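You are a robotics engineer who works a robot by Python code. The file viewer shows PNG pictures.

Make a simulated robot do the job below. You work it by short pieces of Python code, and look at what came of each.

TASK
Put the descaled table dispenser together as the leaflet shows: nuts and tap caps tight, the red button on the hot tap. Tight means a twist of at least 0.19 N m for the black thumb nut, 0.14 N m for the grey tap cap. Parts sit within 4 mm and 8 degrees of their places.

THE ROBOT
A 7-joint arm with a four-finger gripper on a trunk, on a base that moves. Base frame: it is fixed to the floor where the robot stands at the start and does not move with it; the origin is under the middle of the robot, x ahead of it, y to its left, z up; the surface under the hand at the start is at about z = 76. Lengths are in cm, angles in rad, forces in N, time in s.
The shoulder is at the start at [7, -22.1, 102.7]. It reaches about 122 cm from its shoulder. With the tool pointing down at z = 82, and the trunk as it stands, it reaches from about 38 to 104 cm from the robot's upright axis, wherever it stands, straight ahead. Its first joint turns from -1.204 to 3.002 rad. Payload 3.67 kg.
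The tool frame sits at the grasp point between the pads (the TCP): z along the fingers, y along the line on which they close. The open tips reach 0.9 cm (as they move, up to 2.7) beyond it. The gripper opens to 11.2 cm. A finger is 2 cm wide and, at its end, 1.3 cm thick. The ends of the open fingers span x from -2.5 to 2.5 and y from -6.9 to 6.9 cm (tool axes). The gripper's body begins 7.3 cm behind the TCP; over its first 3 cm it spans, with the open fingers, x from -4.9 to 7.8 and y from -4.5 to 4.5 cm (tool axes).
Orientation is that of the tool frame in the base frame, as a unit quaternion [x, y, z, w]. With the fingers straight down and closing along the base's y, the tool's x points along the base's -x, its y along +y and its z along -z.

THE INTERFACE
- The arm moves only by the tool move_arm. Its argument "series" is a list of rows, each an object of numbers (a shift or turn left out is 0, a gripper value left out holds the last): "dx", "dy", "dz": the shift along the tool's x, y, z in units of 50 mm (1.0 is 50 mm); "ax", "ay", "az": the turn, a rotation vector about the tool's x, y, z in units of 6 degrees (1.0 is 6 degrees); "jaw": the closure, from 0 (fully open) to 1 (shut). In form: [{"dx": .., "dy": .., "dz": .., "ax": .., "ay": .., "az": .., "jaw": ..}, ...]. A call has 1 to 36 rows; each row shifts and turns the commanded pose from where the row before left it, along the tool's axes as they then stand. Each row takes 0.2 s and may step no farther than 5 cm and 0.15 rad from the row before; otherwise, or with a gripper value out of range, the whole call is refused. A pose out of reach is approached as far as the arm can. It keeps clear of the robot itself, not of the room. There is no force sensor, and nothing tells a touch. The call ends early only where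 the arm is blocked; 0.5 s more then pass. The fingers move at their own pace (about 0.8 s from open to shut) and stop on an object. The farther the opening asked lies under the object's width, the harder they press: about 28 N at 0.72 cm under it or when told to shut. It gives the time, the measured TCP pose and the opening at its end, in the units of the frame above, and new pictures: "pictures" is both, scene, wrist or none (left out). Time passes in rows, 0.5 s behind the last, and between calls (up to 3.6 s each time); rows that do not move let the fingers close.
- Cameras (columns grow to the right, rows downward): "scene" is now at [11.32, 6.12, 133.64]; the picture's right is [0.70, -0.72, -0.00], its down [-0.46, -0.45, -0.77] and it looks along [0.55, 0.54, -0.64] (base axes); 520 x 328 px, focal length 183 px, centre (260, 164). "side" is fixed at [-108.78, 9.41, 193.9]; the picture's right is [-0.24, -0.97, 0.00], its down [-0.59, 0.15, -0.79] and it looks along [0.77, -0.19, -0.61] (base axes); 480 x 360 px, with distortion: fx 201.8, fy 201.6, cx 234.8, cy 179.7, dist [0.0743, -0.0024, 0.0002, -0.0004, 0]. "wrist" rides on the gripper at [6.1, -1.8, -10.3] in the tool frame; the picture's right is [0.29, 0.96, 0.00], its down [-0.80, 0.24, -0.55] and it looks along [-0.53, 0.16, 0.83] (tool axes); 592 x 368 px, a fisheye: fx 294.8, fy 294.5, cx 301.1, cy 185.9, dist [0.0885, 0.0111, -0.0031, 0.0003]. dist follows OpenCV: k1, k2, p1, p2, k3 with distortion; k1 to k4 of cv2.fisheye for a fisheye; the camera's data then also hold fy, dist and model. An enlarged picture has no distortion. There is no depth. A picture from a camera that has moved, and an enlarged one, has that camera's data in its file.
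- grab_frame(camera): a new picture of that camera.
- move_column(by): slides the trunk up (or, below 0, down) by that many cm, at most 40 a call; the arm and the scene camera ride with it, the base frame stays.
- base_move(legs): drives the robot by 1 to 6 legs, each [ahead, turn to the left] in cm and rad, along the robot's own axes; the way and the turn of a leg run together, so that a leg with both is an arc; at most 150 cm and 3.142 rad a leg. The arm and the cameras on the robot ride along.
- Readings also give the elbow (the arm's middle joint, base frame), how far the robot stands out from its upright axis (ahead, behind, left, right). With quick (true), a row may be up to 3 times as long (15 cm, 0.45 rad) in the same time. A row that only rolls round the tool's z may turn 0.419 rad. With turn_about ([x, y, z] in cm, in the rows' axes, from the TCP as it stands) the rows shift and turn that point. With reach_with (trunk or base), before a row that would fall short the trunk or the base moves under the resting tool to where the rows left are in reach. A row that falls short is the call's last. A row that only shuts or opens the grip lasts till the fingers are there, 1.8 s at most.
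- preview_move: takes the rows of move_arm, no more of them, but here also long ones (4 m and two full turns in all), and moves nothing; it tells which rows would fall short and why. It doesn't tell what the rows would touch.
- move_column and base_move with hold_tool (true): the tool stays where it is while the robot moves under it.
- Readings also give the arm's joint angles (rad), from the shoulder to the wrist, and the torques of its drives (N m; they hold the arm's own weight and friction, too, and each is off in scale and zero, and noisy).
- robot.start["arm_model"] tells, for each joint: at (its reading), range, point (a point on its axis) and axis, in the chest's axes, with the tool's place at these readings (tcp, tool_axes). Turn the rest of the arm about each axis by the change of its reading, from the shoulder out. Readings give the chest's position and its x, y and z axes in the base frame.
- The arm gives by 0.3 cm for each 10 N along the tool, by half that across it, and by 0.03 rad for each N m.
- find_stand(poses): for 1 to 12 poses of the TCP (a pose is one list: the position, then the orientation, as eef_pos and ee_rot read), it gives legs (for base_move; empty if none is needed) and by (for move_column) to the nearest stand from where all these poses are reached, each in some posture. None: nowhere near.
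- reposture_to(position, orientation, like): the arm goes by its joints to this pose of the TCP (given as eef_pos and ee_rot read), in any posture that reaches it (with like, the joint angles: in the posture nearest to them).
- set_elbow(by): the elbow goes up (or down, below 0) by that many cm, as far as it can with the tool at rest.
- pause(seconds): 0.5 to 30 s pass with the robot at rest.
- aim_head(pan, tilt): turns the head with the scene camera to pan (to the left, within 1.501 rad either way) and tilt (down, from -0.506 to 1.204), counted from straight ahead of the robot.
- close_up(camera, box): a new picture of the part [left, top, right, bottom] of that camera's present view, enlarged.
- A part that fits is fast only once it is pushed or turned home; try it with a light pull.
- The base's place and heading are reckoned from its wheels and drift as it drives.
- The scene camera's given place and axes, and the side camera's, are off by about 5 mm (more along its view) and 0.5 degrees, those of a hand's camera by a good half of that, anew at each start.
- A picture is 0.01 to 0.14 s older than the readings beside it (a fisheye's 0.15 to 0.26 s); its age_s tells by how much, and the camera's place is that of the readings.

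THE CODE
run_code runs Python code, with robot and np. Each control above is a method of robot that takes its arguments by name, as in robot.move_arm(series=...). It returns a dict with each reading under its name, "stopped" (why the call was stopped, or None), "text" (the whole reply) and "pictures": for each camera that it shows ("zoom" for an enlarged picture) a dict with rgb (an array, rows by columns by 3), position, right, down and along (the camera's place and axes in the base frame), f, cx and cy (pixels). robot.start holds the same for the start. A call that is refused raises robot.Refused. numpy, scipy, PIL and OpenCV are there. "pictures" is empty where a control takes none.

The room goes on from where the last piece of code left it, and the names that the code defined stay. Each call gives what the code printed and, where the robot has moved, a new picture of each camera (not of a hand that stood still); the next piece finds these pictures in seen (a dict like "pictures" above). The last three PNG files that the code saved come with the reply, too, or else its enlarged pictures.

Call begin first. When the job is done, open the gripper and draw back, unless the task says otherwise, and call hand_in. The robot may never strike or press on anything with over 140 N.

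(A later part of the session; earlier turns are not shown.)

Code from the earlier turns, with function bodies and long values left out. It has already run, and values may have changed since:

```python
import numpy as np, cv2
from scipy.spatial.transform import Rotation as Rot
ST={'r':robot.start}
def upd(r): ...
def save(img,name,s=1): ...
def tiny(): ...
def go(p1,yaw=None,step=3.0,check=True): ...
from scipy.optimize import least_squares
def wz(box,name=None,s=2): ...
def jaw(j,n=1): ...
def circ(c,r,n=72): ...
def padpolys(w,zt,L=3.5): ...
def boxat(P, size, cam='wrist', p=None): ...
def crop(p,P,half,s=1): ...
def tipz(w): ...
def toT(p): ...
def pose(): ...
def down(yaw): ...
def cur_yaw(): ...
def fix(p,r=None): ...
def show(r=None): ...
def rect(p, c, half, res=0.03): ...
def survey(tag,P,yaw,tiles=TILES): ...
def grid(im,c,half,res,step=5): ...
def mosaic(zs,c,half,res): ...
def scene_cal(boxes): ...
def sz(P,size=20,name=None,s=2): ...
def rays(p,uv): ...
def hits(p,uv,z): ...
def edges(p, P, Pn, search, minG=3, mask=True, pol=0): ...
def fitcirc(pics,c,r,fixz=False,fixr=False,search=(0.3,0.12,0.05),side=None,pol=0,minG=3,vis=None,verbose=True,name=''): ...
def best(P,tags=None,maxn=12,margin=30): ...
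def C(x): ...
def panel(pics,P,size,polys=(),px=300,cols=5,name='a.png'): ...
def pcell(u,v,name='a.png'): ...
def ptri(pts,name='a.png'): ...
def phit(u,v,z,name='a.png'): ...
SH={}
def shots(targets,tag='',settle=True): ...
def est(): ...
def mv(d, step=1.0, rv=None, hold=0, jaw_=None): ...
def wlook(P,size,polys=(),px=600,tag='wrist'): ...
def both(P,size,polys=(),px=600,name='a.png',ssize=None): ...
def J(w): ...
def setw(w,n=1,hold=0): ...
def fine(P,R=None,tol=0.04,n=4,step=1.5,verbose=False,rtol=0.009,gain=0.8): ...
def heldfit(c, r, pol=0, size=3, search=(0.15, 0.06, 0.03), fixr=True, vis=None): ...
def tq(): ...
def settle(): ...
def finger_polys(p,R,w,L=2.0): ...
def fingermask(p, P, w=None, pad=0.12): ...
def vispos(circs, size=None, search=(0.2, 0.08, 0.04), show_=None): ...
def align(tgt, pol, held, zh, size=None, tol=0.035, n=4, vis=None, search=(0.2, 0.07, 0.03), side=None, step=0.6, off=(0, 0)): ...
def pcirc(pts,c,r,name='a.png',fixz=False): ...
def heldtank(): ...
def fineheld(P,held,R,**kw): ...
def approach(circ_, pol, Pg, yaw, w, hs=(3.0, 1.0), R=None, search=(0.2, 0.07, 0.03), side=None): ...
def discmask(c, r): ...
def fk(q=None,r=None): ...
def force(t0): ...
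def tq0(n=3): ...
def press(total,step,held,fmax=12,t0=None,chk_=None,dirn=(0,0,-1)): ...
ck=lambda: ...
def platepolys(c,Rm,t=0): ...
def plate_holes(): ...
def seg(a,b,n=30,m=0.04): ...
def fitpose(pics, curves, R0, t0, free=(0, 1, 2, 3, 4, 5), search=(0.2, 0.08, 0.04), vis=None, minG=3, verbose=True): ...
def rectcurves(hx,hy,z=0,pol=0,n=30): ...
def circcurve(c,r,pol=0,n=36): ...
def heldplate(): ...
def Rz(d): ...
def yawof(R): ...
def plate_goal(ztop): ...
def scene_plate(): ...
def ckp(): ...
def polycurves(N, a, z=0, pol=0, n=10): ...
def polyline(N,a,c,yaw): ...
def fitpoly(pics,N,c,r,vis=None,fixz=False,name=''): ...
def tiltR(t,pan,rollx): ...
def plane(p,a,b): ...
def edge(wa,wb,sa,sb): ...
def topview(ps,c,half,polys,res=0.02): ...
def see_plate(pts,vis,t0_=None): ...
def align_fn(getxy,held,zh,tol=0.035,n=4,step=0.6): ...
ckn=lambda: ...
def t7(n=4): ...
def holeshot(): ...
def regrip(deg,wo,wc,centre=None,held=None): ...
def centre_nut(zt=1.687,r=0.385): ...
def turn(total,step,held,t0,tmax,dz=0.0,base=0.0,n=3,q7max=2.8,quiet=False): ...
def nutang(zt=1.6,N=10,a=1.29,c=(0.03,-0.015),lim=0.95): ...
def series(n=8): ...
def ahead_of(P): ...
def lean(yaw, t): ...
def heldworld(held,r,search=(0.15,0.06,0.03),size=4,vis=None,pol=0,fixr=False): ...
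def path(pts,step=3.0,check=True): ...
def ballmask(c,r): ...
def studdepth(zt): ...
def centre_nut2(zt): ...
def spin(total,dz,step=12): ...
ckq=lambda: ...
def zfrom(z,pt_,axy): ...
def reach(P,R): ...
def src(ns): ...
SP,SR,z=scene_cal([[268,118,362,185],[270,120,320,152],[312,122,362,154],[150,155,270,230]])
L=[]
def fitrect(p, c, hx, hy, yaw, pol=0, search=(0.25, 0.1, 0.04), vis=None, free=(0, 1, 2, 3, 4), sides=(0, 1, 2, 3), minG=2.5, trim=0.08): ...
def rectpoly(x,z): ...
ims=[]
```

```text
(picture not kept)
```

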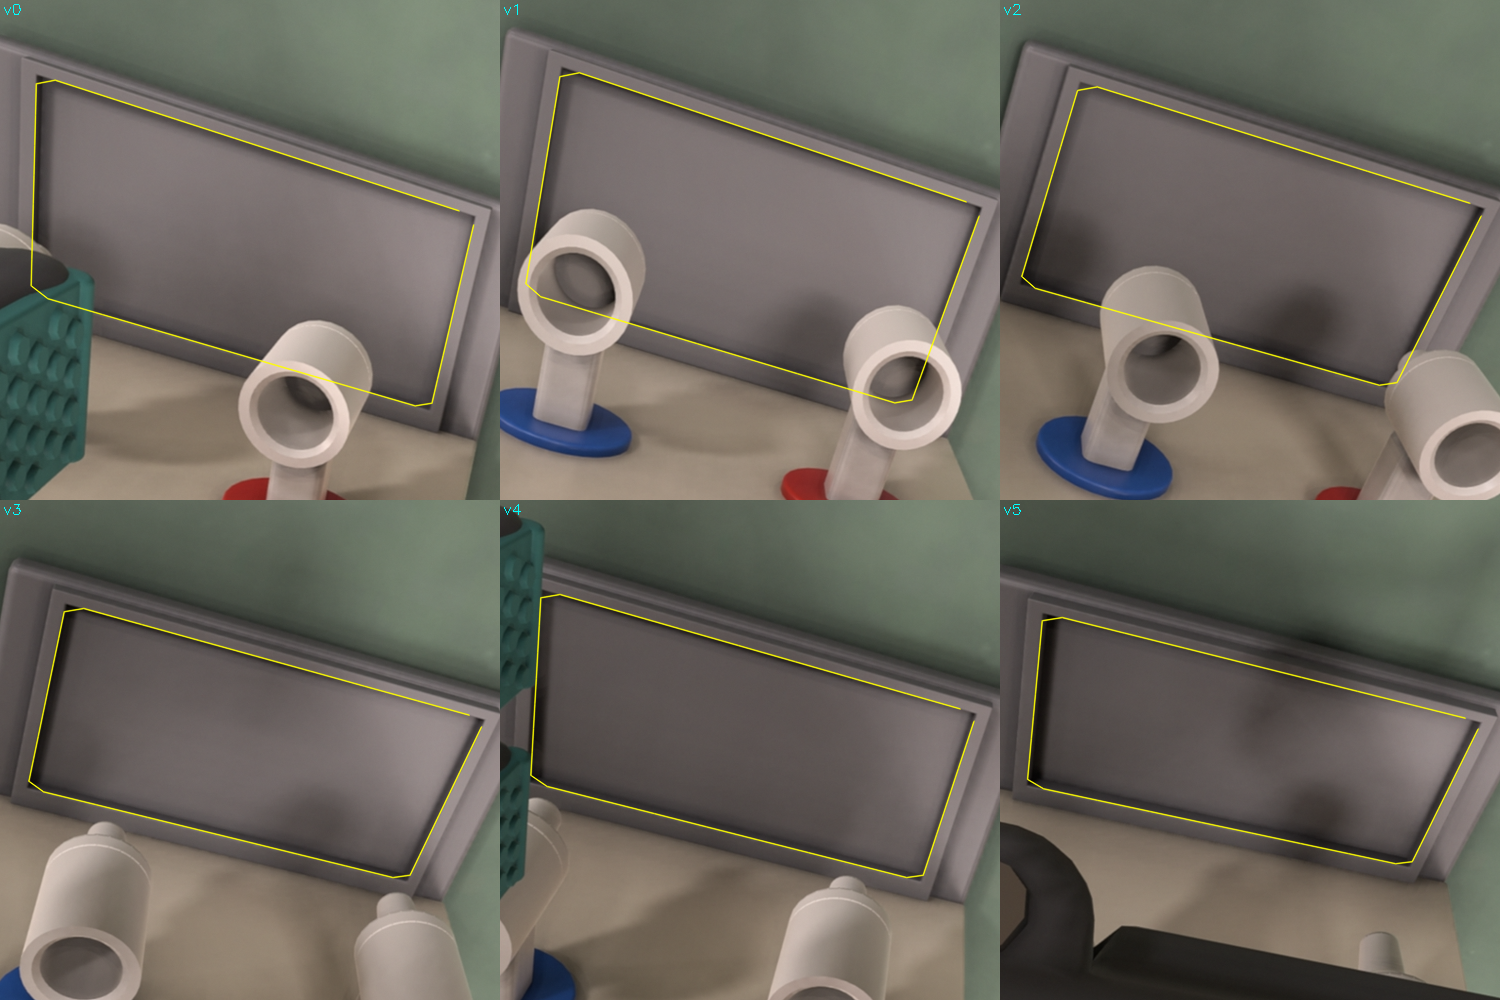

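```python
tiny()
BAY=np.array([60.06,-7.52,0.6,3.25,6.65]);BAYZ=77.68
go((52.5,8,90),0);go((58,20,96),0);SH['drip2']=[];SH['grille2']=[]
for i,P in enumerate([(60,38,90),(61,46,88),(54,43,87),(66,44,94),(78,37,92),(87,42,90),(81,47,89)]):
    go(P,0);o=shots({'drip2':((82.7,40.7,78),16)} if i>3 else {'grille2':((55.2,44.3,77),15)},'d%d'%i);print(list(o));show()
panel(SH['drip2'],(82.7,40.7,78),16,px=560,name='b.png');panel(SH['grille2'],(55.2,44.3,77),15,px=560,cols=2,name='a.png');
```

```text
['grille2']
t 1331.1 T [60.191 38.066 89.93 ] yaw -0.4 z [-0.004  0.001 -1.   ] w 11.19 q [ 1.834  0.225  0.958  1.731 -1.365 -0.995  1.738] stop None
['grille2']
t 1333.1 T [60.792 45.994 87.98 ] yaw 0.3 z [-0.004  0.001 -1.   ] w 11.19 q [ 1.759  0.096  0.998  1.534 -1.326 -1.033  1.681] stop None
['grille2']
t 1334.7 T [53.936 43.065 87.02 ] yaw 0.2 z [-0.001 -0.004 -1.   ] w 11.19 q [ 1.796  0.099  0.967  1.716 -1.398 -0.979  1.859] stop None
[]
t 1337.3 T [66.062 43.67  94.1  ] yaw -0.3 z [ 0.003  0.005 -1.   ] w 11.19 q [ 1.817  0.169  1.03   1.518 -1.276 -1.1    1.587] stop None
['drip2']
t 1339.3 T [77.837 37.143 91.91 ] yaw 0.2 z [ 0.002 -0.002 -1.   ] w 11.19 q [ 1.759  0.267  1.012  1.36  -1.262 -1.129  1.335] stop None
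['drip2']
t 1341.0 T [87.064 41.964 90.21 ] yaw 0.0 z [ 0.001 -0.004 -1.   ] w 11.19 q [ 1.655  0.117  1.038  0.932 -1.176 -1.213  1.087] stop None
['drip2']
t 1342.7 T [81.11  47.104 88.86 ] yaw 0.0 z [ 0.001 -0.004 -1.   ] w 11.19 q [ 1.648  0.054  1.037  0.99  -1.196 -1.183  1.206] stop None
at 1343 s; pictures: scene, wrist, side, t.png, b.png, a.png
```

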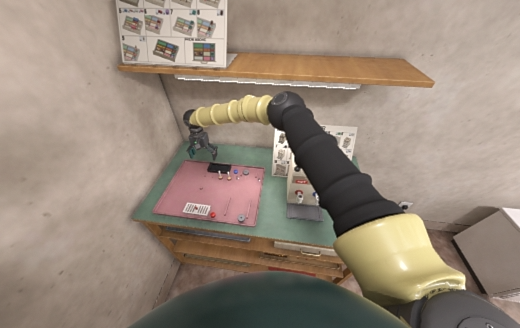

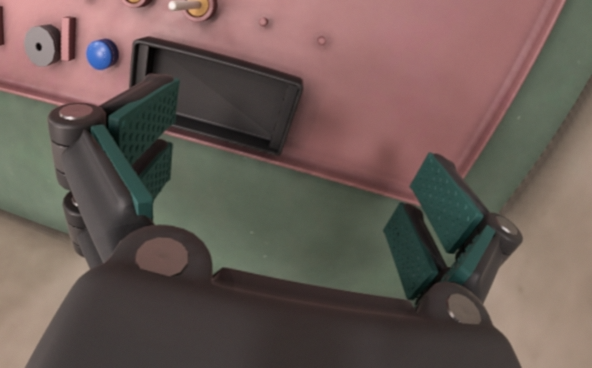

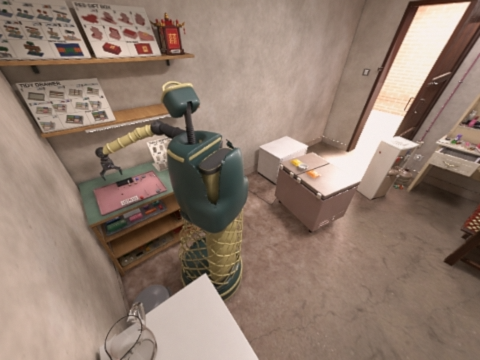

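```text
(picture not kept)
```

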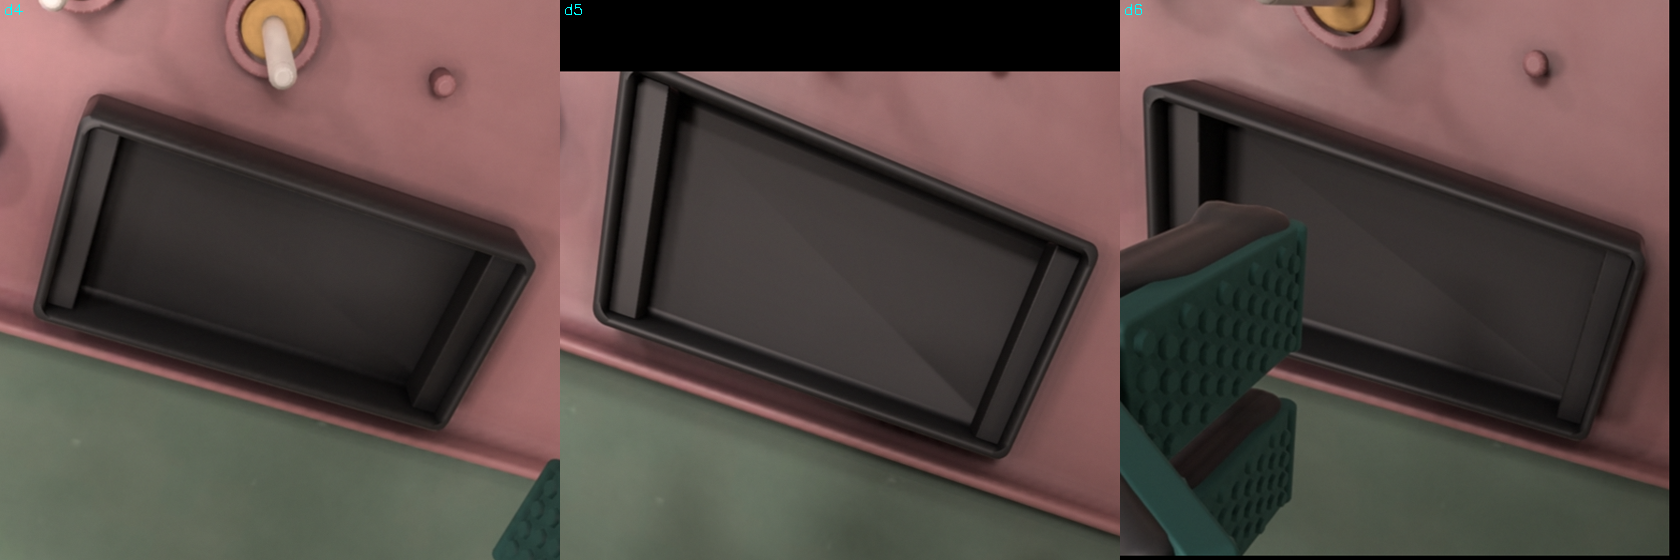

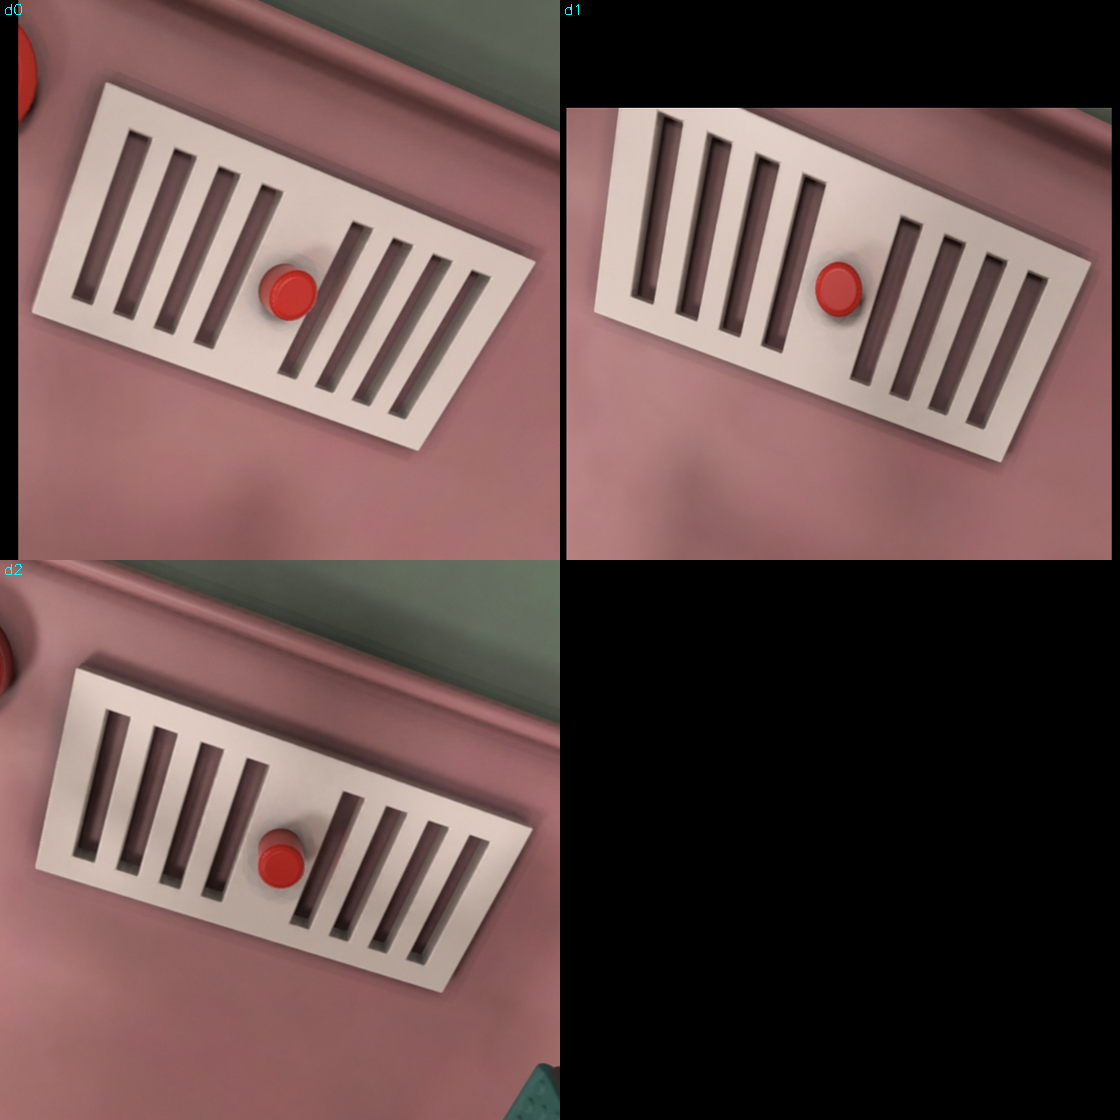

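```python
tiny()
G=[ptri(x) for x in ([(106,82),(77,668)],[(536,262),(1091,263),(533,828)],[(418,451),(1001,462),(442,993)],[(32,312),(594,312),(36,868)],[(294,295),(839,288),(281,866)])]
for p in SH['grille2']:
    print(p['tag'],fitrect(p,(55.2,44.3,76.8),2.7,6.1,-1.3,pol=-1,search=(0.5,0.15,0.04)))
ims=[]
for p in SH['drip2']:
    x,n,inl=fitrect(p,(82.7,40.7,78.45),3.1,6.5,-1.1,pol=1,search=(0.35,0.12,0.04),vis=fingermask,sides=(0,1,2,3) if p['tag']=='d5' else (0,1,2));print(p['tag'],x,n,inl)
    ims.append(panel([p],(82.7,40.7,78),16,[rectpoly(x,78.45)],px=560,name=None))
L=[ptri(x,'b.png') for x in ([(74,309),(635,318)],[(413,403),(974,435),(1557,413)])]
save(np.hstack(ims),'c.png')
def boxpts(x,y,z,d=0.35):
    g=[np.linspace(a,b,max(2,int((b-a)/d)+1)) for a,b in(x,y,z)];X=np.stack(np.meshgrid(*g,indexing='ij'),-1)
    m=np.ones(X.shape[:3],bool);m[1:-1,1:-1,1:-1]=False;return X[m]
def handpts(w):
    zt=tipz(w);o=[]
    for sg in(1,-1):
        for xs in((0.5,2.5),(-2.5,-0.5)):
            for th,z0,z1 in((1.3,zt-1,zt),(1.55,zt-4,zt-1),(2.3,zt-7.4,zt-4)):
                o.append(boxpts(xs,(w/2,w/2+th),(z0,z1))*[1,sg,1])
            o.append(boxpts((xs[0]-0.1,xs[1]+0.1),(min(w/2,1.3),max(w/2+2.3,3.6)),(-7.3,zt-7))*[1,sg,1])
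    o.append(boxpts((-4.9,4.9),(-4.5,4.5),(-16,-7.3),0.5));o.append(boxpts((4.9,7.8),(-4.5,4.5),(-14,-7.3),0.5))
    return np.vstack(o)
TAPS={'H':np.array([60.05,-3.6,89.25]),'C':np.array([60.15,-11.5,89.25])}
def dcyl(P,c,r,z0,z1):
    a=np.hypot(P[:,0]-c[0],P[:,1]-c[1])-r;b=np.maximum(z0-P[:,2],P[:,2]-z1);return np.where((a>0)|(b>0),np.hypot(np.maximum(a,0),np.maximum(b,0)),np.maximum(a,b))
def dbox(P,lo,hi):
    d=np.maximum(np.array(lo)-P,P-np.array(hi));return np.linalg.norm(np.maximum(d,0),axis=1)+np.minimum(d.max(1),0)
def clear(P,R,w):
    Q=np.array(P)+R.apply(handpts(w));o={}
    for k,t in TAPS.items(): o[k]=min(dcyl(Q,t,1.3,86.0,89.25).min(),dcyl(Q,t,0.5,84.8,87).min(),dbox(Q,(t[0],t[1]-0.6,86.5),(64,t[1]+0.6,88.3)).min())
    o['wall']=dbox(Q,(64.0,-15,76),(80,0.2,99.3)).min();o['nut']=dcyl(Q,(65.9,-0.86),1.4,99,100.7).min();o['low']=Q[:,2].min()
    return {k:round(float(v),2) for k,v in o.items()}
for t in(35,45):
    R=lean(0,-t);c=np.array([2.5,0,2.55]);print('A',t,clear(np.array([59.4,-1.6,78.7])-R.apply(c),R,1.2))
for t in(35,45,50):
  for L0 in(-5,-4,-3.5):
    R=lean(-90,-t);print('B',t,L0,R.apply([0,0,1]).round(2),clear(np.array([57.1,L0,78.7])-R.apply(c),R,0.3),clear(np.array([57.1,L0,80.2])-R.apply(c),R,1.5))
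```

```text
tri [52.524 38.35  77.121] [0.02 0.02]
tri [52.849 50.491 77.154] [0.018 0.02  0.021]
tri [58.22  50.337 77.169] [0.025 0.023 0.025]
tri [57.877 38.19  77.158] [0.021 0.036 0.043]
tri [55.332 44.327 78.412] [0.013 0.013 0.012]
d0 (array([55.395, 44.451, -1.704,  2.731,  6.179]), [(0, 40), (1, 40), (2, 40), (3, 40)], np.float64(1.0))
d1 (array([55.378, 44.321, -1.504,  2.739,  6.198]), [(0, 40), (1, 40), (2, 34), (3, 31)], np.float64(1.0))
d2 (array([55.514, 44.417, -1.593,  2.736,  6.194]), [(0, 40), (1, 40), (2, 40), (3, 40)], np.float64(1.0))
d4 [82.608 40.704 -0.831  3.008  6.513] [(0, 40), (1, 40), (2, 40)] 0.992
d5 [82.65  40.745 -1.007  3.008  6.541] [(0, 40), (1, 40), (2, 38), (3, 36)] 0.9937106918238994
d6 [82.62  40.744 -0.898  3.017  6.603] [(0, 39), (1, 26), (2, 18)] 0.9659090909090909
tri [85.409 35.258 77.956] [0.024 0.024]
tri [85.555 46.055 77.86 ] [0.036 0.069 0.072]
A 35 {'H': -0.95, 'C': 4.39, 'wall': 0.46, 'nut': 8.43, 'low': 78.64}
A 45 {'H': -0.29, 'C': 4.93, 'wall': 1.01, 'nut': 10.56, 'low': 78.65}
B 35 -5 [ 0.   -0.57 -0.82] {'H': -0.74, 'C': 3.63, 'wall': 2.4, 'nut': 3.05, 'low': 78.72} {'H': -1.17, 'C': 2.65, 'wall': 2.4, 'nut': 2.9, 'low': 80.12}
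B 35 -4 [ 0.   -0.57 -0.82] {'H': -1.12, 'C': 4.42, 'wall': 2.4, 'nut': 3.25, 'low': 78.72} {'H': -1.2, 'C': 3.46, 'wall': 2.4, 'nut': 2.99, 'low': 80.12}
B 35 -3.5 [ 0.   -0.57 -0.82] {'H': -1.17, 'C': 4.82, 'wall': 2.4, 'nut': 3.43, 'low': 78.72} {'H': -1.2, 'C': 3.87, 'wall': 2.4, 'nut': 3.09, 'low': 80.12}
B 45 -5 [ 0.   -0.71 -0.71] {'H': -1.18, 'C': 3.85, 'wall': 2.4, 'nut': 4.68, 'low': 78.72} {'H': -1.2, 'C': 2.8, 'wall': 2.4, 'nut': 3.96, 'low': 80.13}
B 45 -4 [ 0.   -0.71 -0.71] {'H': -0.58, 'C': 4.57, 'wall': 2.4, 'nut': 5.22, 'low': 78.72} {'H': -1.15, 'C': 3.59, 'wall': 2.4, 'nut': 4.43, 'low': 80.13}
B 45 -3.5 [ 0.   -0.71 -0.71] {'H': -0.4, 'C': 4.96, 'wall': 2.4, 'nut': 5.5, 'low': 78.72} {'H': -1.14, 'C': 3.97, 'wall': 2.4, 'nut': 4.68, 'low': 80.13}
B 50 -5 [ 0.   -0.77 -0.64] {'H': -0.6, 'C': 3.89, 'wall': 2.4, 'nut': 5.87, 'low': 78.72} {'H': -1.17, 'C': 2.9, 'wall': 2.4, 'nut': 4.96, 'low': 80.14}
B 50 -4 [ 0.   -0.77 -0.64] {'H': -0.26, 'C': 4.67, 'wall': 2.4, 'nut': 6.42, 'low': 78.72} {'H': -1.03, 'C': 3.65, 'wall': 2.4, 'nut': 5.46, 'low': 80.14}
B 50 -3.5 [ 0.   -0.77 -0.64] {'H': -0.07, 'C': 5.09, 'wall': 2.4, 'nut': 6.69, 'low': 78.72} {'H': -0.83, 'C': 4.06, 'wall': 2.4, 'nut': 5.72, 'low': 80.14}
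at 1343 s; pictures: t.png, c.png
```

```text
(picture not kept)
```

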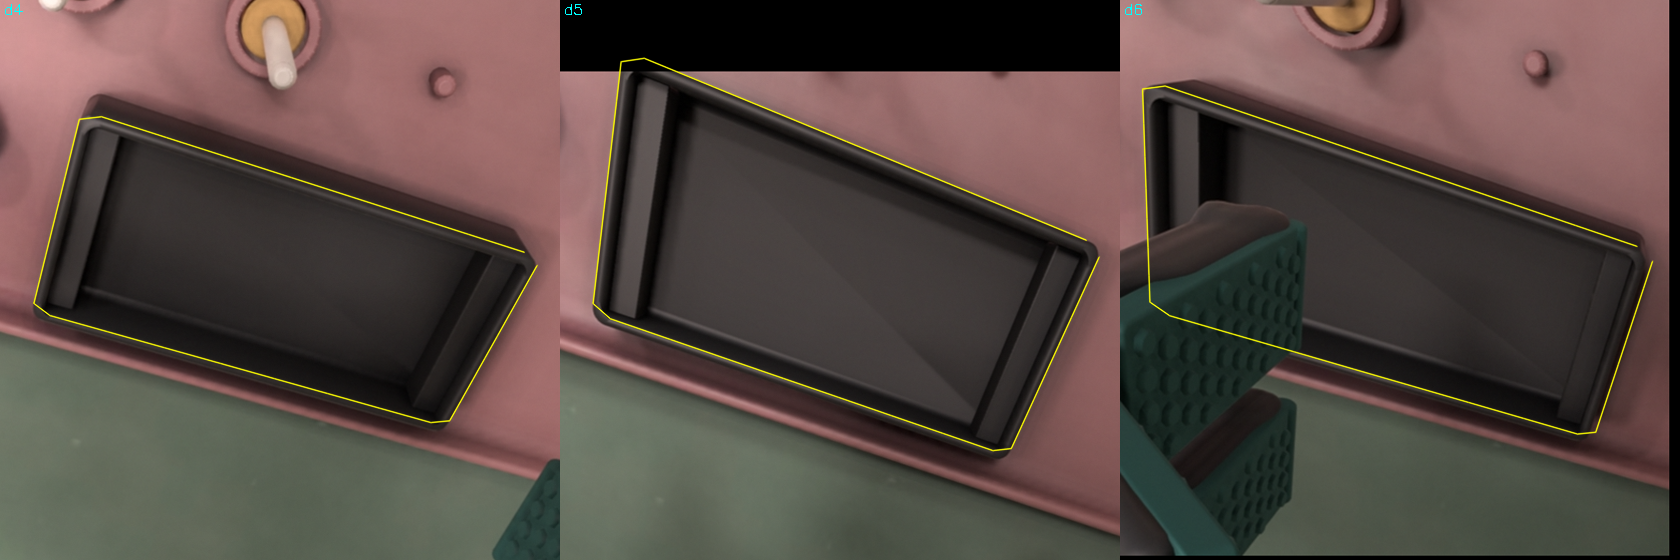

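```python
tiny()
def shifted(p,d):
    q=dict(p);q['position']=p['position']+np.r_[d,0][:3]
    if 'tp' in p: q['tp']=p['tp']+np.r_[d,0][:3]
    return q
OFF={}
for p in SH['bay2']:
    x,n,inl=fitrect(p,(60.0,-7.53,BAYZ),3.25,6.65,0.6,pol=1,search=(0.35,0.12,0.04),free=(0,1,2));OFF[p['tag']]=BAY[:2]-x[:2];print(p['tag'],x)
B2=[shifted(p,OFF[p['tag']]) for p in SH['bay2']]
H2=[shifted(p,OFF[p['tag']]) for p in SH['tapH2']];C2=[shifted(p,OFF[p['tag']]) for p in SH['tapC2']]
for nm,pp,c in(('H',H2,(60.05,-3.6,89.3)),('C',C2,(60.15,-11.5,89.3))):
    i=fitcirc(pp,np.array(c)-[0,0,0.15],0.9,pol=1,search=(0.25,0.1,0.04),name=nm+'i');o=fitcirc(pp,i[:3]+[0,0,0.15],1.3,side='far',pol=-1,search=(0.15,0.06,0.03),name=nm+'o')
    globals()['tap'+nm+'o']=o;globals()['tap'+nm+'i']=i
cH=tapHo[:2]
pol=[circ(np.r_[cH,z],r) for z,r in((86.3,1.3),(85.9,1.3),(84.7,0.45))]+[C(tapHo),C(tapHi)]
s=sz(np.r_[cH,87],9);s['tag']='scene'
panel([H2[3],H2[4],B2[3],B2[4],B2[5],s],np.r_[cH,87],7,pol,px=450,cols=3,name='a.png')
panel([B2[0],B2[3],B2[5]],(60,-13,77.5),8,[rectpoly(BAY,BAYZ),rectpoly(BAY,77.2)],px=500,cols=3,name='b.png');
```

```text
v0 [60.166 -7.487  0.539  3.25   6.65 ]
v1 [59.994 -7.519  0.675  3.25   6.65 ]
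v2 [59.901 -7.614  0.568  3.25   6.65 ]
v3 [60.086 -7.431  0.649  3.25   6.65 ]
v4 [59.918 -7.626  0.612  3.25   6.65 ]
v5 [60.122 -7.533  0.583  3.25   6.65 ]
Hi c [60.048 -3.526 89.301] r 0.894 n 5 450 inl 0.88
Ho c [60.023 -3.52  89.511] r 1.293 n 5 206 inl 0.90
Ci c [ 60.092 -11.535  89.396] r 0.891 n 3 265 inl 0.84
Co c [ 60.114 -11.52   89.551] r 1.270 n 3 124 inl 0.98
at 1343 s; pictures: t.png, a.png, b.png
```

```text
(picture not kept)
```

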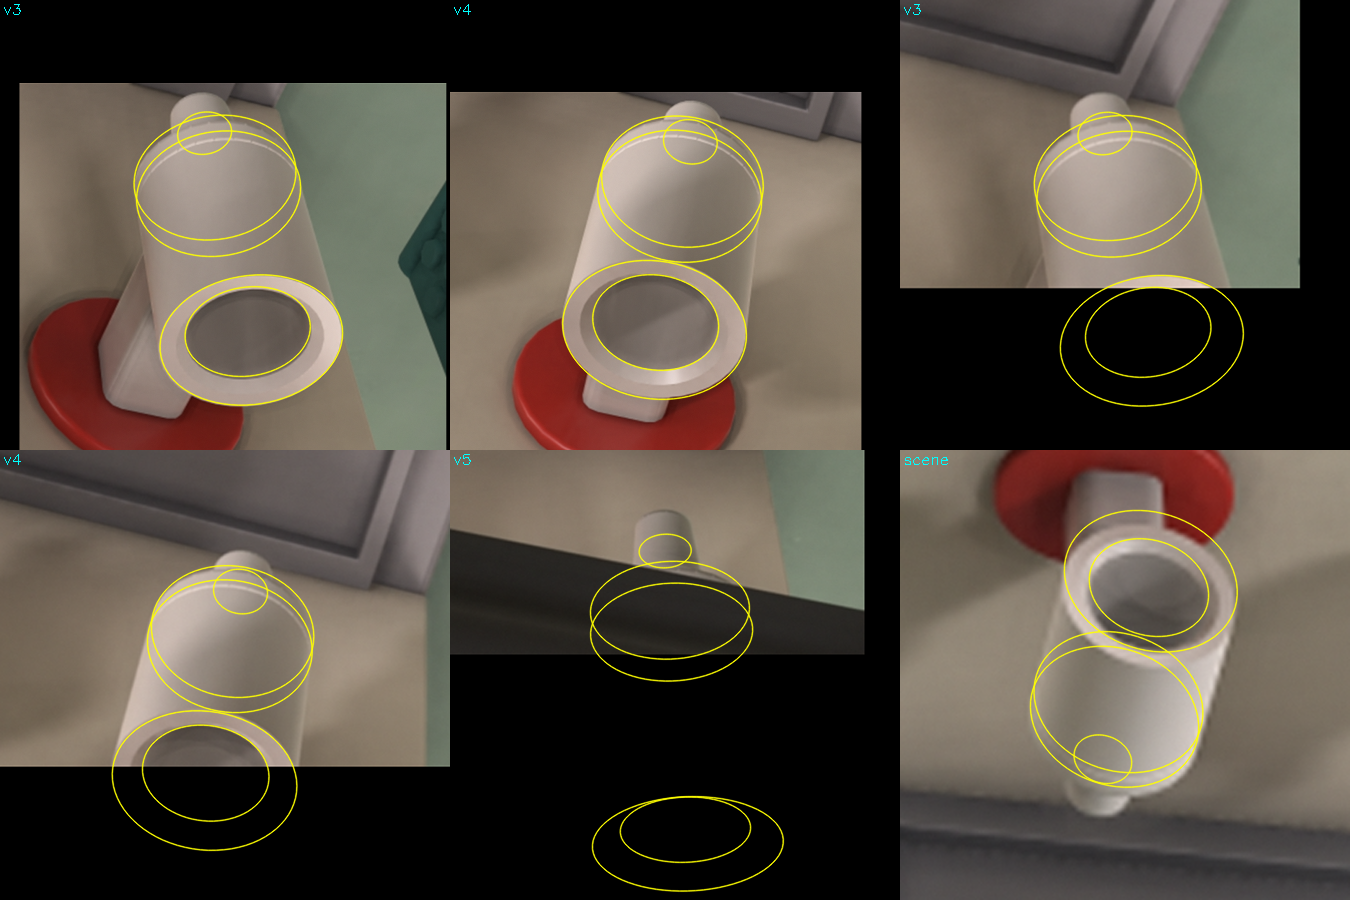

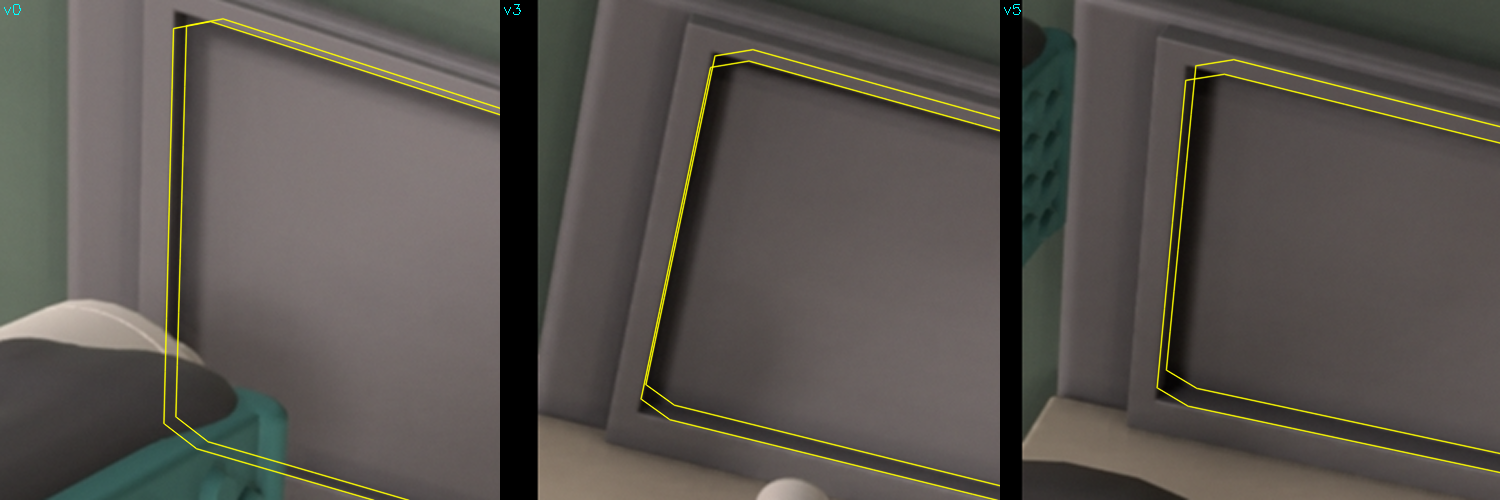

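```python
TAPS={'H':np.array([60.04,-3.52,89.45]),'C':np.array([60.11,-11.52,89.45])}
def clear(P,R,w):
    Q=np.array(P)+R.apply(handpts(w));o={}
    for k,t in TAPS.items(): o[k]=min(dcyl(Q,t,1.3,85.6,89.45).min(),dcyl(Q,t,0.5,84.1,87).min(),dbox(Q,(t[0],t[1]-0.6,86.5),(64,t[1]+0.6,88.5)).min(),dbox(Q,(63.7,t[1]-1.9,85.5),(64,t[1]+1.9,89.5)).min())
    o['wall']=dbox(Q,(64.0,-15,76),(80,0.2,99.4)).min();o['nut']=dcyl(Q,(65.9,-0.86),1.4,99,100.8).min();o['low']=Q[:,2].min();b=(R.inv().apply(Q-P)[:,2]<-7);o['body']=Q[b,2].min()
    return {k:round(float(v),2) for k,v in o.items()}
for t in(52,56):
  for L0 in(-4,-3.3):
    R=lean(-90,-t);c=np.array([2.5,0,2.5]);print('camlow',t,L0,clear(np.array([57.1,L0,78.7])-R.apply(c),R,0.3))
for t in(55,60,65,70):
  for L0 in(-7,-5.5,-4.5):
    R=lean(90,t);c=np.array([-2.5,0,2.5]);print('camtop',t,L0,clear(np.array([57.1,L0,78.7])-R.apply(c),R,0.3))
for t in(55,60,65,70):
    R=lean(180,t);c=np.array([-2.5,0,2.5]);print('A camtop',t,clear(np.array([59.6,-1.6,78.7])-R.apply(c),R,1.2))
for t in(45,50,55):
    R=lean(0,-t);c=np.array([2.5,0,2.5]);print('A',t,clear(np.array([58.6,-1.6,78.9])-R.apply(c),R,1.2))
    print('grille',t,clear(np.array([60.06+0.0,-7.52,80.4])-R.apply(c),R,1.2))
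```

```text
camlow 52 -4 {'H': -0.39, 'C': 4.44, 'wall': 2.4, 'nut': 6.9, 'low': 78.69, 'body': 80.56}
camlow 52 -3.3 {'H': -0.03, 'C': 5.03, 'wall': 2.4, 'nut': 7.28, 'low': 78.69, 'body': 80.56}
camlow 56 -4 {'H': -0.1, 'C': 4.59, 'wall': 2.4, 'nut': 7.85, 'low': 78.69, 'body': 79.79}
camlow 56 -3.3 {'H': 0.17, 'C': 5.13, 'wall': 2.45, 'nut': 8.2, 'low': 78.69, 'body': 79.79}
camtop 55 -7 {'H': -1.14, 'C': 2.2, 'wall': 2.4, 'nut': 3.95, 'low': 78.69, 'body': 82.36}
camtop 55 -5.5 {'H': -0.74, 'C': 3.28, 'wall': 2.4, 'nut': 4.49, 'low': 78.69, 'body': 82.36}
camtop 55 -4.5 {'H': -0.34, 'C': 4.13, 'wall': 2.4, 'nut': 4.93, 'low': 78.69, 'body': 82.36}
camtop 60 -7 {'H': -1.0, 'C': 2.31, 'wall': 2.4, 'nut': 4.94, 'low': 78.69, 'body': 81.52}
camtop 60 -5.5 {'H': -0.36, 'C': 3.5, 'wall': 2.4, 'nut': 5.54, 'low': 78.69, 'body': 81.52}
camtop 60 -4.5 {'H': -0.01, 'C': 4.32, 'wall': 2.4, 'nut': 5.96, 'low': 78.69, 'body': 81.52}
camtop 65 -7 {'H': -0.6, 'C': 2.51, 'wall': 2.4, 'nut': 6.05, 'low': 78.69, 'body': 80.67}
camtop 65 -5.5 {'H': -0.01, 'C': 3.74, 'wall': 2.4, 'nut': 6.6, 'low': 78.69, 'body': 80.67}
camtop 65 -4.5 {'H': 0.21, 'C': 4.51, 'wall': 2.4, 'nut': 6.97, 'low': 78.69, 'body': 80.67}
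camtop 70 -7 {'H': -0.06, 'C': 2.79, 'wall': 2.4, 'nut': 7.14, 'low': 78.69, 'body': 79.8}
camtop 70 -5.5 {'H': -0.01, 'C': 3.94, 'wall': 2.4, 'nut': 7.6, 'low': 78.69, 'body': 79.8}
camtop 70 -4.5 {'H': 0.66, 'C': 4.76, 'wall': 2.59, 'nut': 7.91, 'low': 78.69, 'body': 79.8}
A camtop 55 {'H': -0.29, 'C': 5.55, 'wall': 1.43, 'nut': 9.4, 'low': 78.63, 'body': 82.36}
A camtop 60 {'H': -0.14, 'C': 5.89, 'wall': 1.8, 'nut': 10.48, 'low': 78.64, 'body': 81.52}
A camtop 65 {'H': 0.01, 'C': 6.02, 'wall': 2.18, 'nut': 11.64, 'low': 78.65, 'body': 80.67}
A camtop 70 {'H': 0.13, 'C': 6.2, 'wall': 2.58, 'nut': 12.84, 'low': 78.66, 'body': 79.8}
A 45 {'H': -0.3, 'C': 5.25, 'wall': 1.78, 'nut': 10.99, 'low': 78.81, 'body': 82.08}
grille 45 {'H': -0.2, 'C': -0.2, 'wall': 0.32, 'nut': 9.11, 'low': 80.31, 'body': 83.58}
A 50 {'H': -0.16, 'C': 5.77, 'wall': 2.09, 'nut': 11.87, 'low': 78.82, 'body': 81.14}
grille 50 {'H': -0.2, 'C': -0.2, 'wall': 0.63, 'nut': 9.98, 'low': 80.32, 'body': 82.64}
A 55 {'H': -0.05, 'C': 5.96, 'wall': 2.43, 'nut': 12.83, 'low': 78.83, 'body': 80.18}
grille 55 {'H': -0.16, 'C': -0.14, 'wall': 0.97, 'nut': 10.93, 'low': 80.33, 'body': 81.68}
at 1343 s; pictures: none, as the robot has not moved
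```

```python
tiny()
for a in(14,17,20):
    Rt=Rot.from_rotvec([0,-np.radians(a),0]);R=Rt*down(90.6);e=np.array([56.98,-7.52,77.3])
    P=e+Rt.apply([0.15,1.2,0.95+2.53]);print(a,R.apply([0,0,1]).round(2),P,clear(P,R,0.3),clear(P+[0,0,1.5],R,2.2),reach(P,R))
DR=np.array([82.74,40.73,-0.95,3.1,6.5]);DRZ=78.58
setw(1.3);go((79.8,41.9,88),89.05);fine((79.8,41.9,83.0),down(89.05),tol=0.15,n=1);settle();show()
z=wlook((82,40.7,78),18);s=sz((81,41,79),20);s['tag']='scene'
panel([z,s],(82,40.7,78),18,[rectpoly(DR,DRZ)],px=750,name='a.png');
```

```text
14 [ 0.24 -0.   -0.97] [56.284 -6.32  80.713] {'H': -0.11, 'C': -0.11, 'wall': 5.04, 'nut': 7.97, 'low': 77.91, 'body': 86.7} {'H': -0.1, 'C': 0.91, 'wall': 4.71, 'nut': 7.6, 'low': 79.02, 'body': 88.2} every row is in reach
17 [ 0.29  0.   -0.96] [56.106 -6.32  80.672] {'H': 0.5, 'C': 0.5, 'wall': 5.65, 'nut': 8.95, 'low': 77.83, 'body': 86.32} {'H': 0.18, 'C': 1.15, 'wall': 4.79, 'nut': 8.51, 'low': 78.9, 'body': 87.82} every row is in reach
20 [ 0.34  0.   -0.94] [55.931 -6.32  80.621] {'H': 0.99, 'C': 1.1, 'wall': 5.82, 'nut': 9.9, 'low': 77.74, 'body': 85.92} {'H': 0.5, 'C': 1.55, 'wall': 4.87, 'nut': 9.39, 'low': 78.77, 'body': 87.42} every row is in reach
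fine 1 err [-0.021  0.111 -0.128] rot [1.563 1.898 3.383]
t 1348.2 T [79.724 41.884 83.16 ] yaw 88.9 z [ 0.001 -0.002 -1.   ] w 1.28 q [ 1.597  0.169  1.072  1.143 -1.328 -1.136 -0.269] stop None
at 1348 s; pictures: scene, wrist, side, t.png, a.png
```

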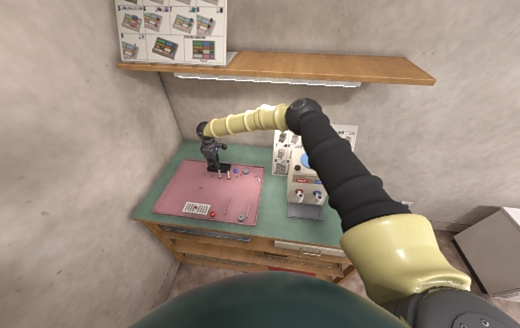

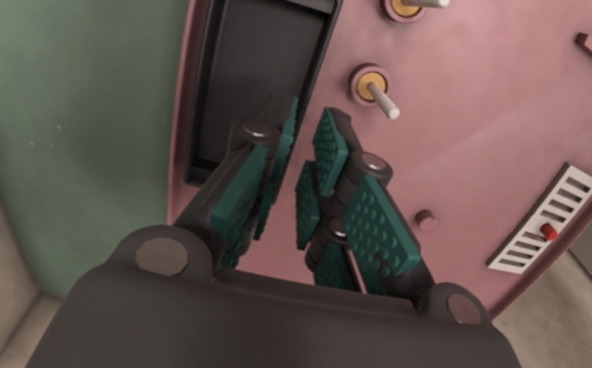

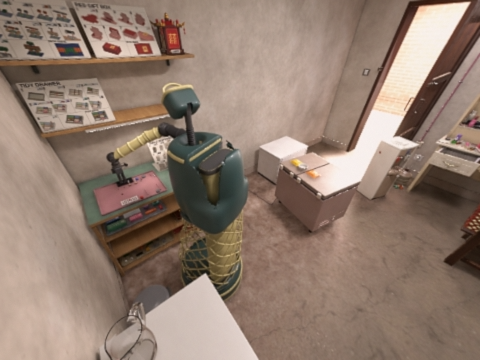

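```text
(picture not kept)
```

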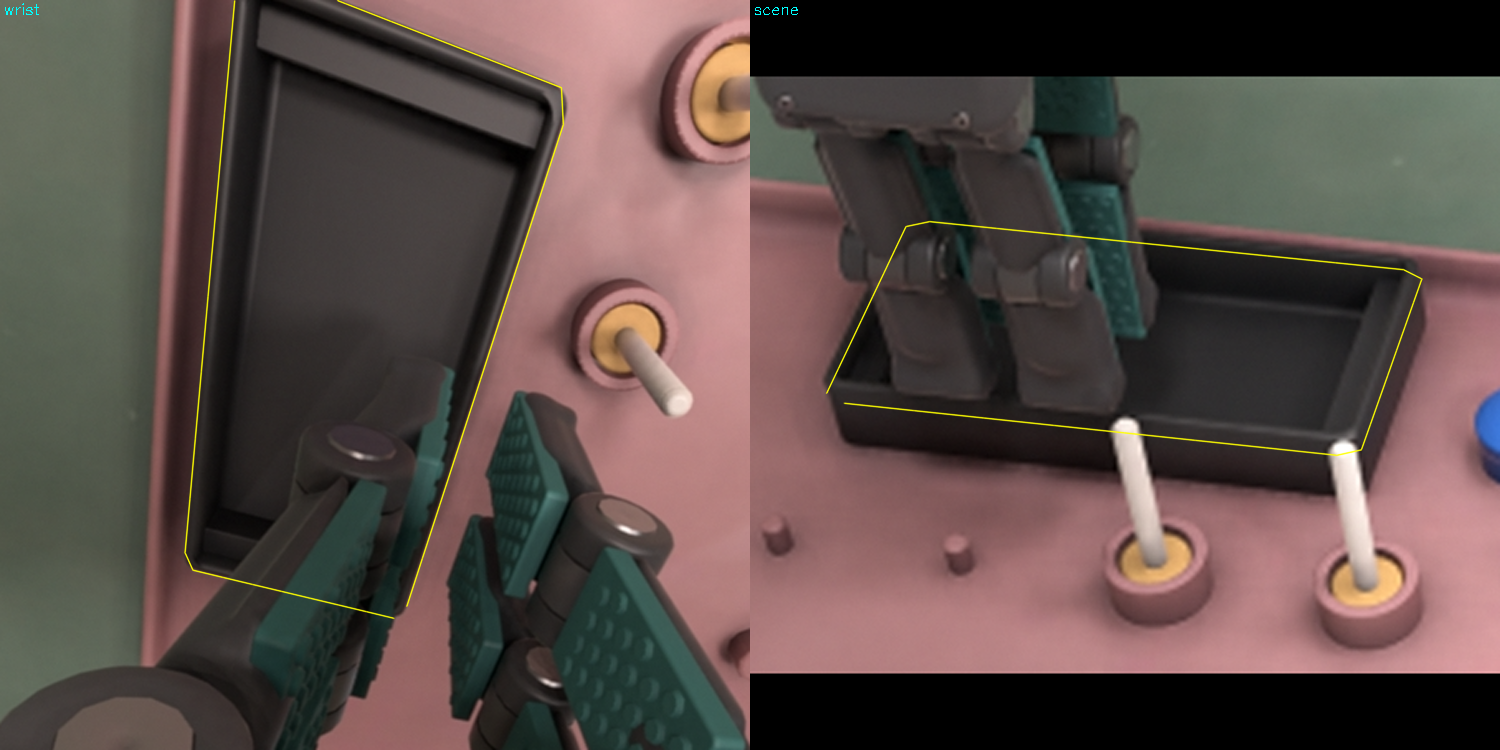

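```python
tiny()
SP0=SP.copy();CZ0=125.51
_sz=sz
def sz(P,size=20,name=None,s=2):
    global SP
    SP=SP0+[0,0,ST['r']['chest position'][2]-CZ0];q=_sz(P,size,name,s);q['tag']='scene';return q
def dripsee():
    z=wlook((82,40.7,78),18);x,n,inl=fitrect(z,(82.74,40.73,DRZ-0.1),3.1,6.5,-0.95,pol=1,search=(0.12,0.06,0.04),vis=fingermask,free=(0,1,2));print(x,n,inl,z['tp']);return z,x
z,x=dripsee()
t0=tq0()
mv(np.array([x[0]-2.95+0.02,41.9,81.6])-z['tp'],0.5);settle();z,x=dripsee()
mv(np.array([x[0]-2.95+0.02,41.9,80.1])-z['tp'],0.3);settle();z,x=dripsee();print(force(t0))
s=sz((81,41,79),20);panel([z,s],(82,40.7,78),18,[rectpoly(x,DRZ-0.1)],px=750,name='a.png');show()
```

```text
[82.767 40.705 -0.92   3.1    6.5  ] [(1, 40), (2, 40), (3, 21)] 0.8962264150943396 [79.802 41.816 83.143]
[82.742 40.714 -0.828  3.1    6.5  ] [(1, 40), (2, 40), (3, 22)] 0.9813084112149533 [79.817 41.949 81.538]
[82.68  40.777 -0.724  3.1    6.5  ] [(1, 37), (2, 40), (3, 20)] 0.9901960784313726 [79.769 41.913 80.039]
[-0.372  0.407  0.13 ]
t 1352.6 T [79.778 41.959 80.01 ] yaw 88.9 z [ 0.001 -0.002 -1.   ] w 1.28 q [ 1.566  0.152  1.051  1.108 -1.328 -1.107 -0.281] stop None
at 1353 s; pictures: scene, wrist, side, t.png, a.png
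```

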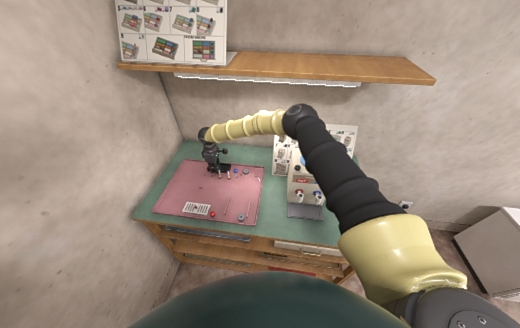

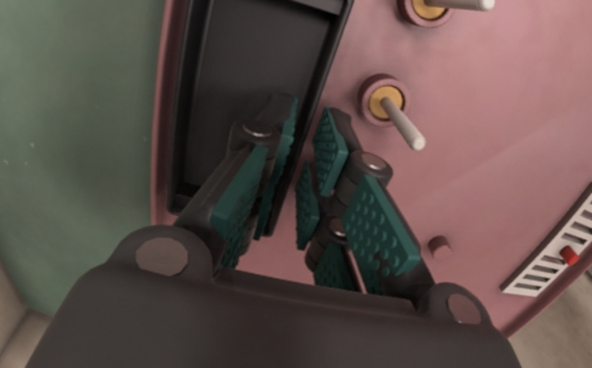

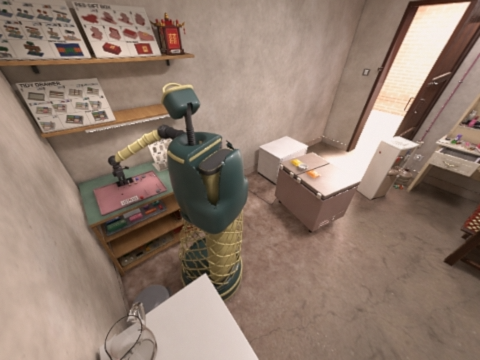

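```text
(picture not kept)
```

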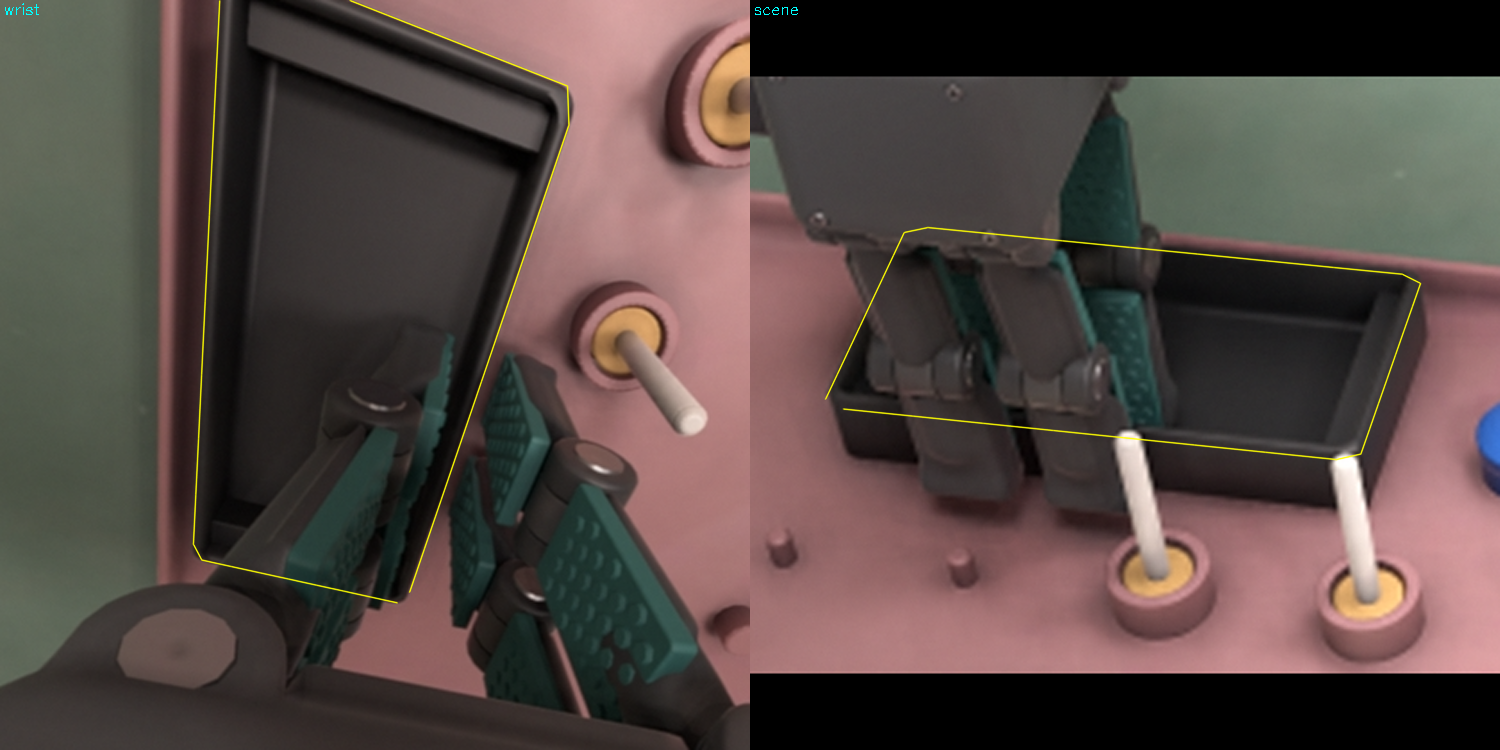

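```python
tiny()
setw(0.6,n=2);jaw(1.0);settle();show();z0,x0=dripsee();print(force(t0))
mv([0,0,1.5],0.3);settle();show()
p,R=est();z=wlook((82,40.7,79.5),18)
Rd0=Rz(x0[2]) if not isinstance(Rz(x0[2]),Rot) else Rz(x0[2]).as_matrix()
DHR=z0['tR'].T@Rd0;DHt=z0['tR'].T@(np.r_[x0[:2],DRZ-0.1]-z0['tp']);print(DHt,DHR)
rim=rectpoly([0,0,0,3.1,6.5],0)
def dripW(z,P): return z['tp']+(np.atleast_2d(P)@DHR.T+DHt)@z['tR'].T
s=sz((81,41,80),20);panel([z,s],(82,40.7,79.5),18,[dripW(z,rim)],px=750,name='a.png');
```

```text
t 1355.3 T [79.743 41.93  80.01 ] yaw 88.9 z [-0.002 -0.001 -1.   ] w 0.32 q [ 1.566  0.152  1.051  1.107 -1.325 -1.107 -0.284] stop None
[82.701 40.733 -0.809  3.1    6.5  ] [(1, 40), (2, 40), (3, 15)] 0.97 [79.772 41.905 80.042]
[-0.223  0.146 -0.246]
t 1357.1 T [79.789 41.758 81.39 ] yaw 88.9 z [-0.002 -0.001 -1.   ] w 0.32 q [ 1.559  0.161  1.079  1.114 -1.349 -1.124 -0.278] stop None
[ 1.117 -2.951  1.561] [[-0.004 -1.     0.001]
 [-1.     0.004  0.001]
 [-0.001 -0.001 -1.   ]]
at 1357 s; pictures: scene, wrist, side, t.png, a.png
```

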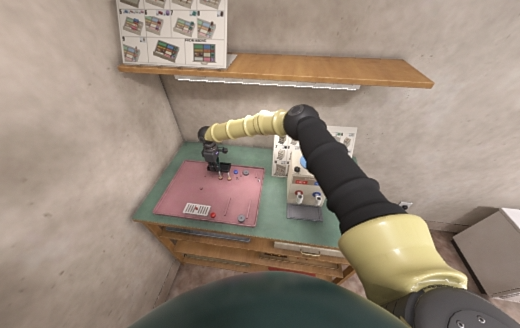

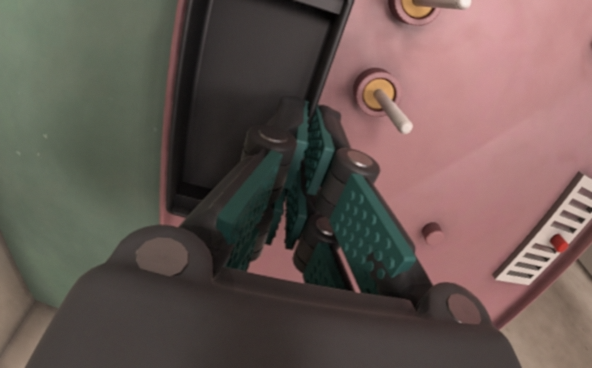

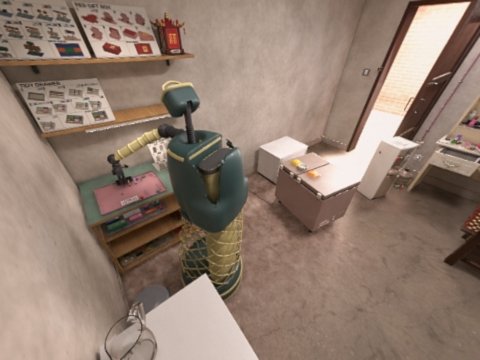

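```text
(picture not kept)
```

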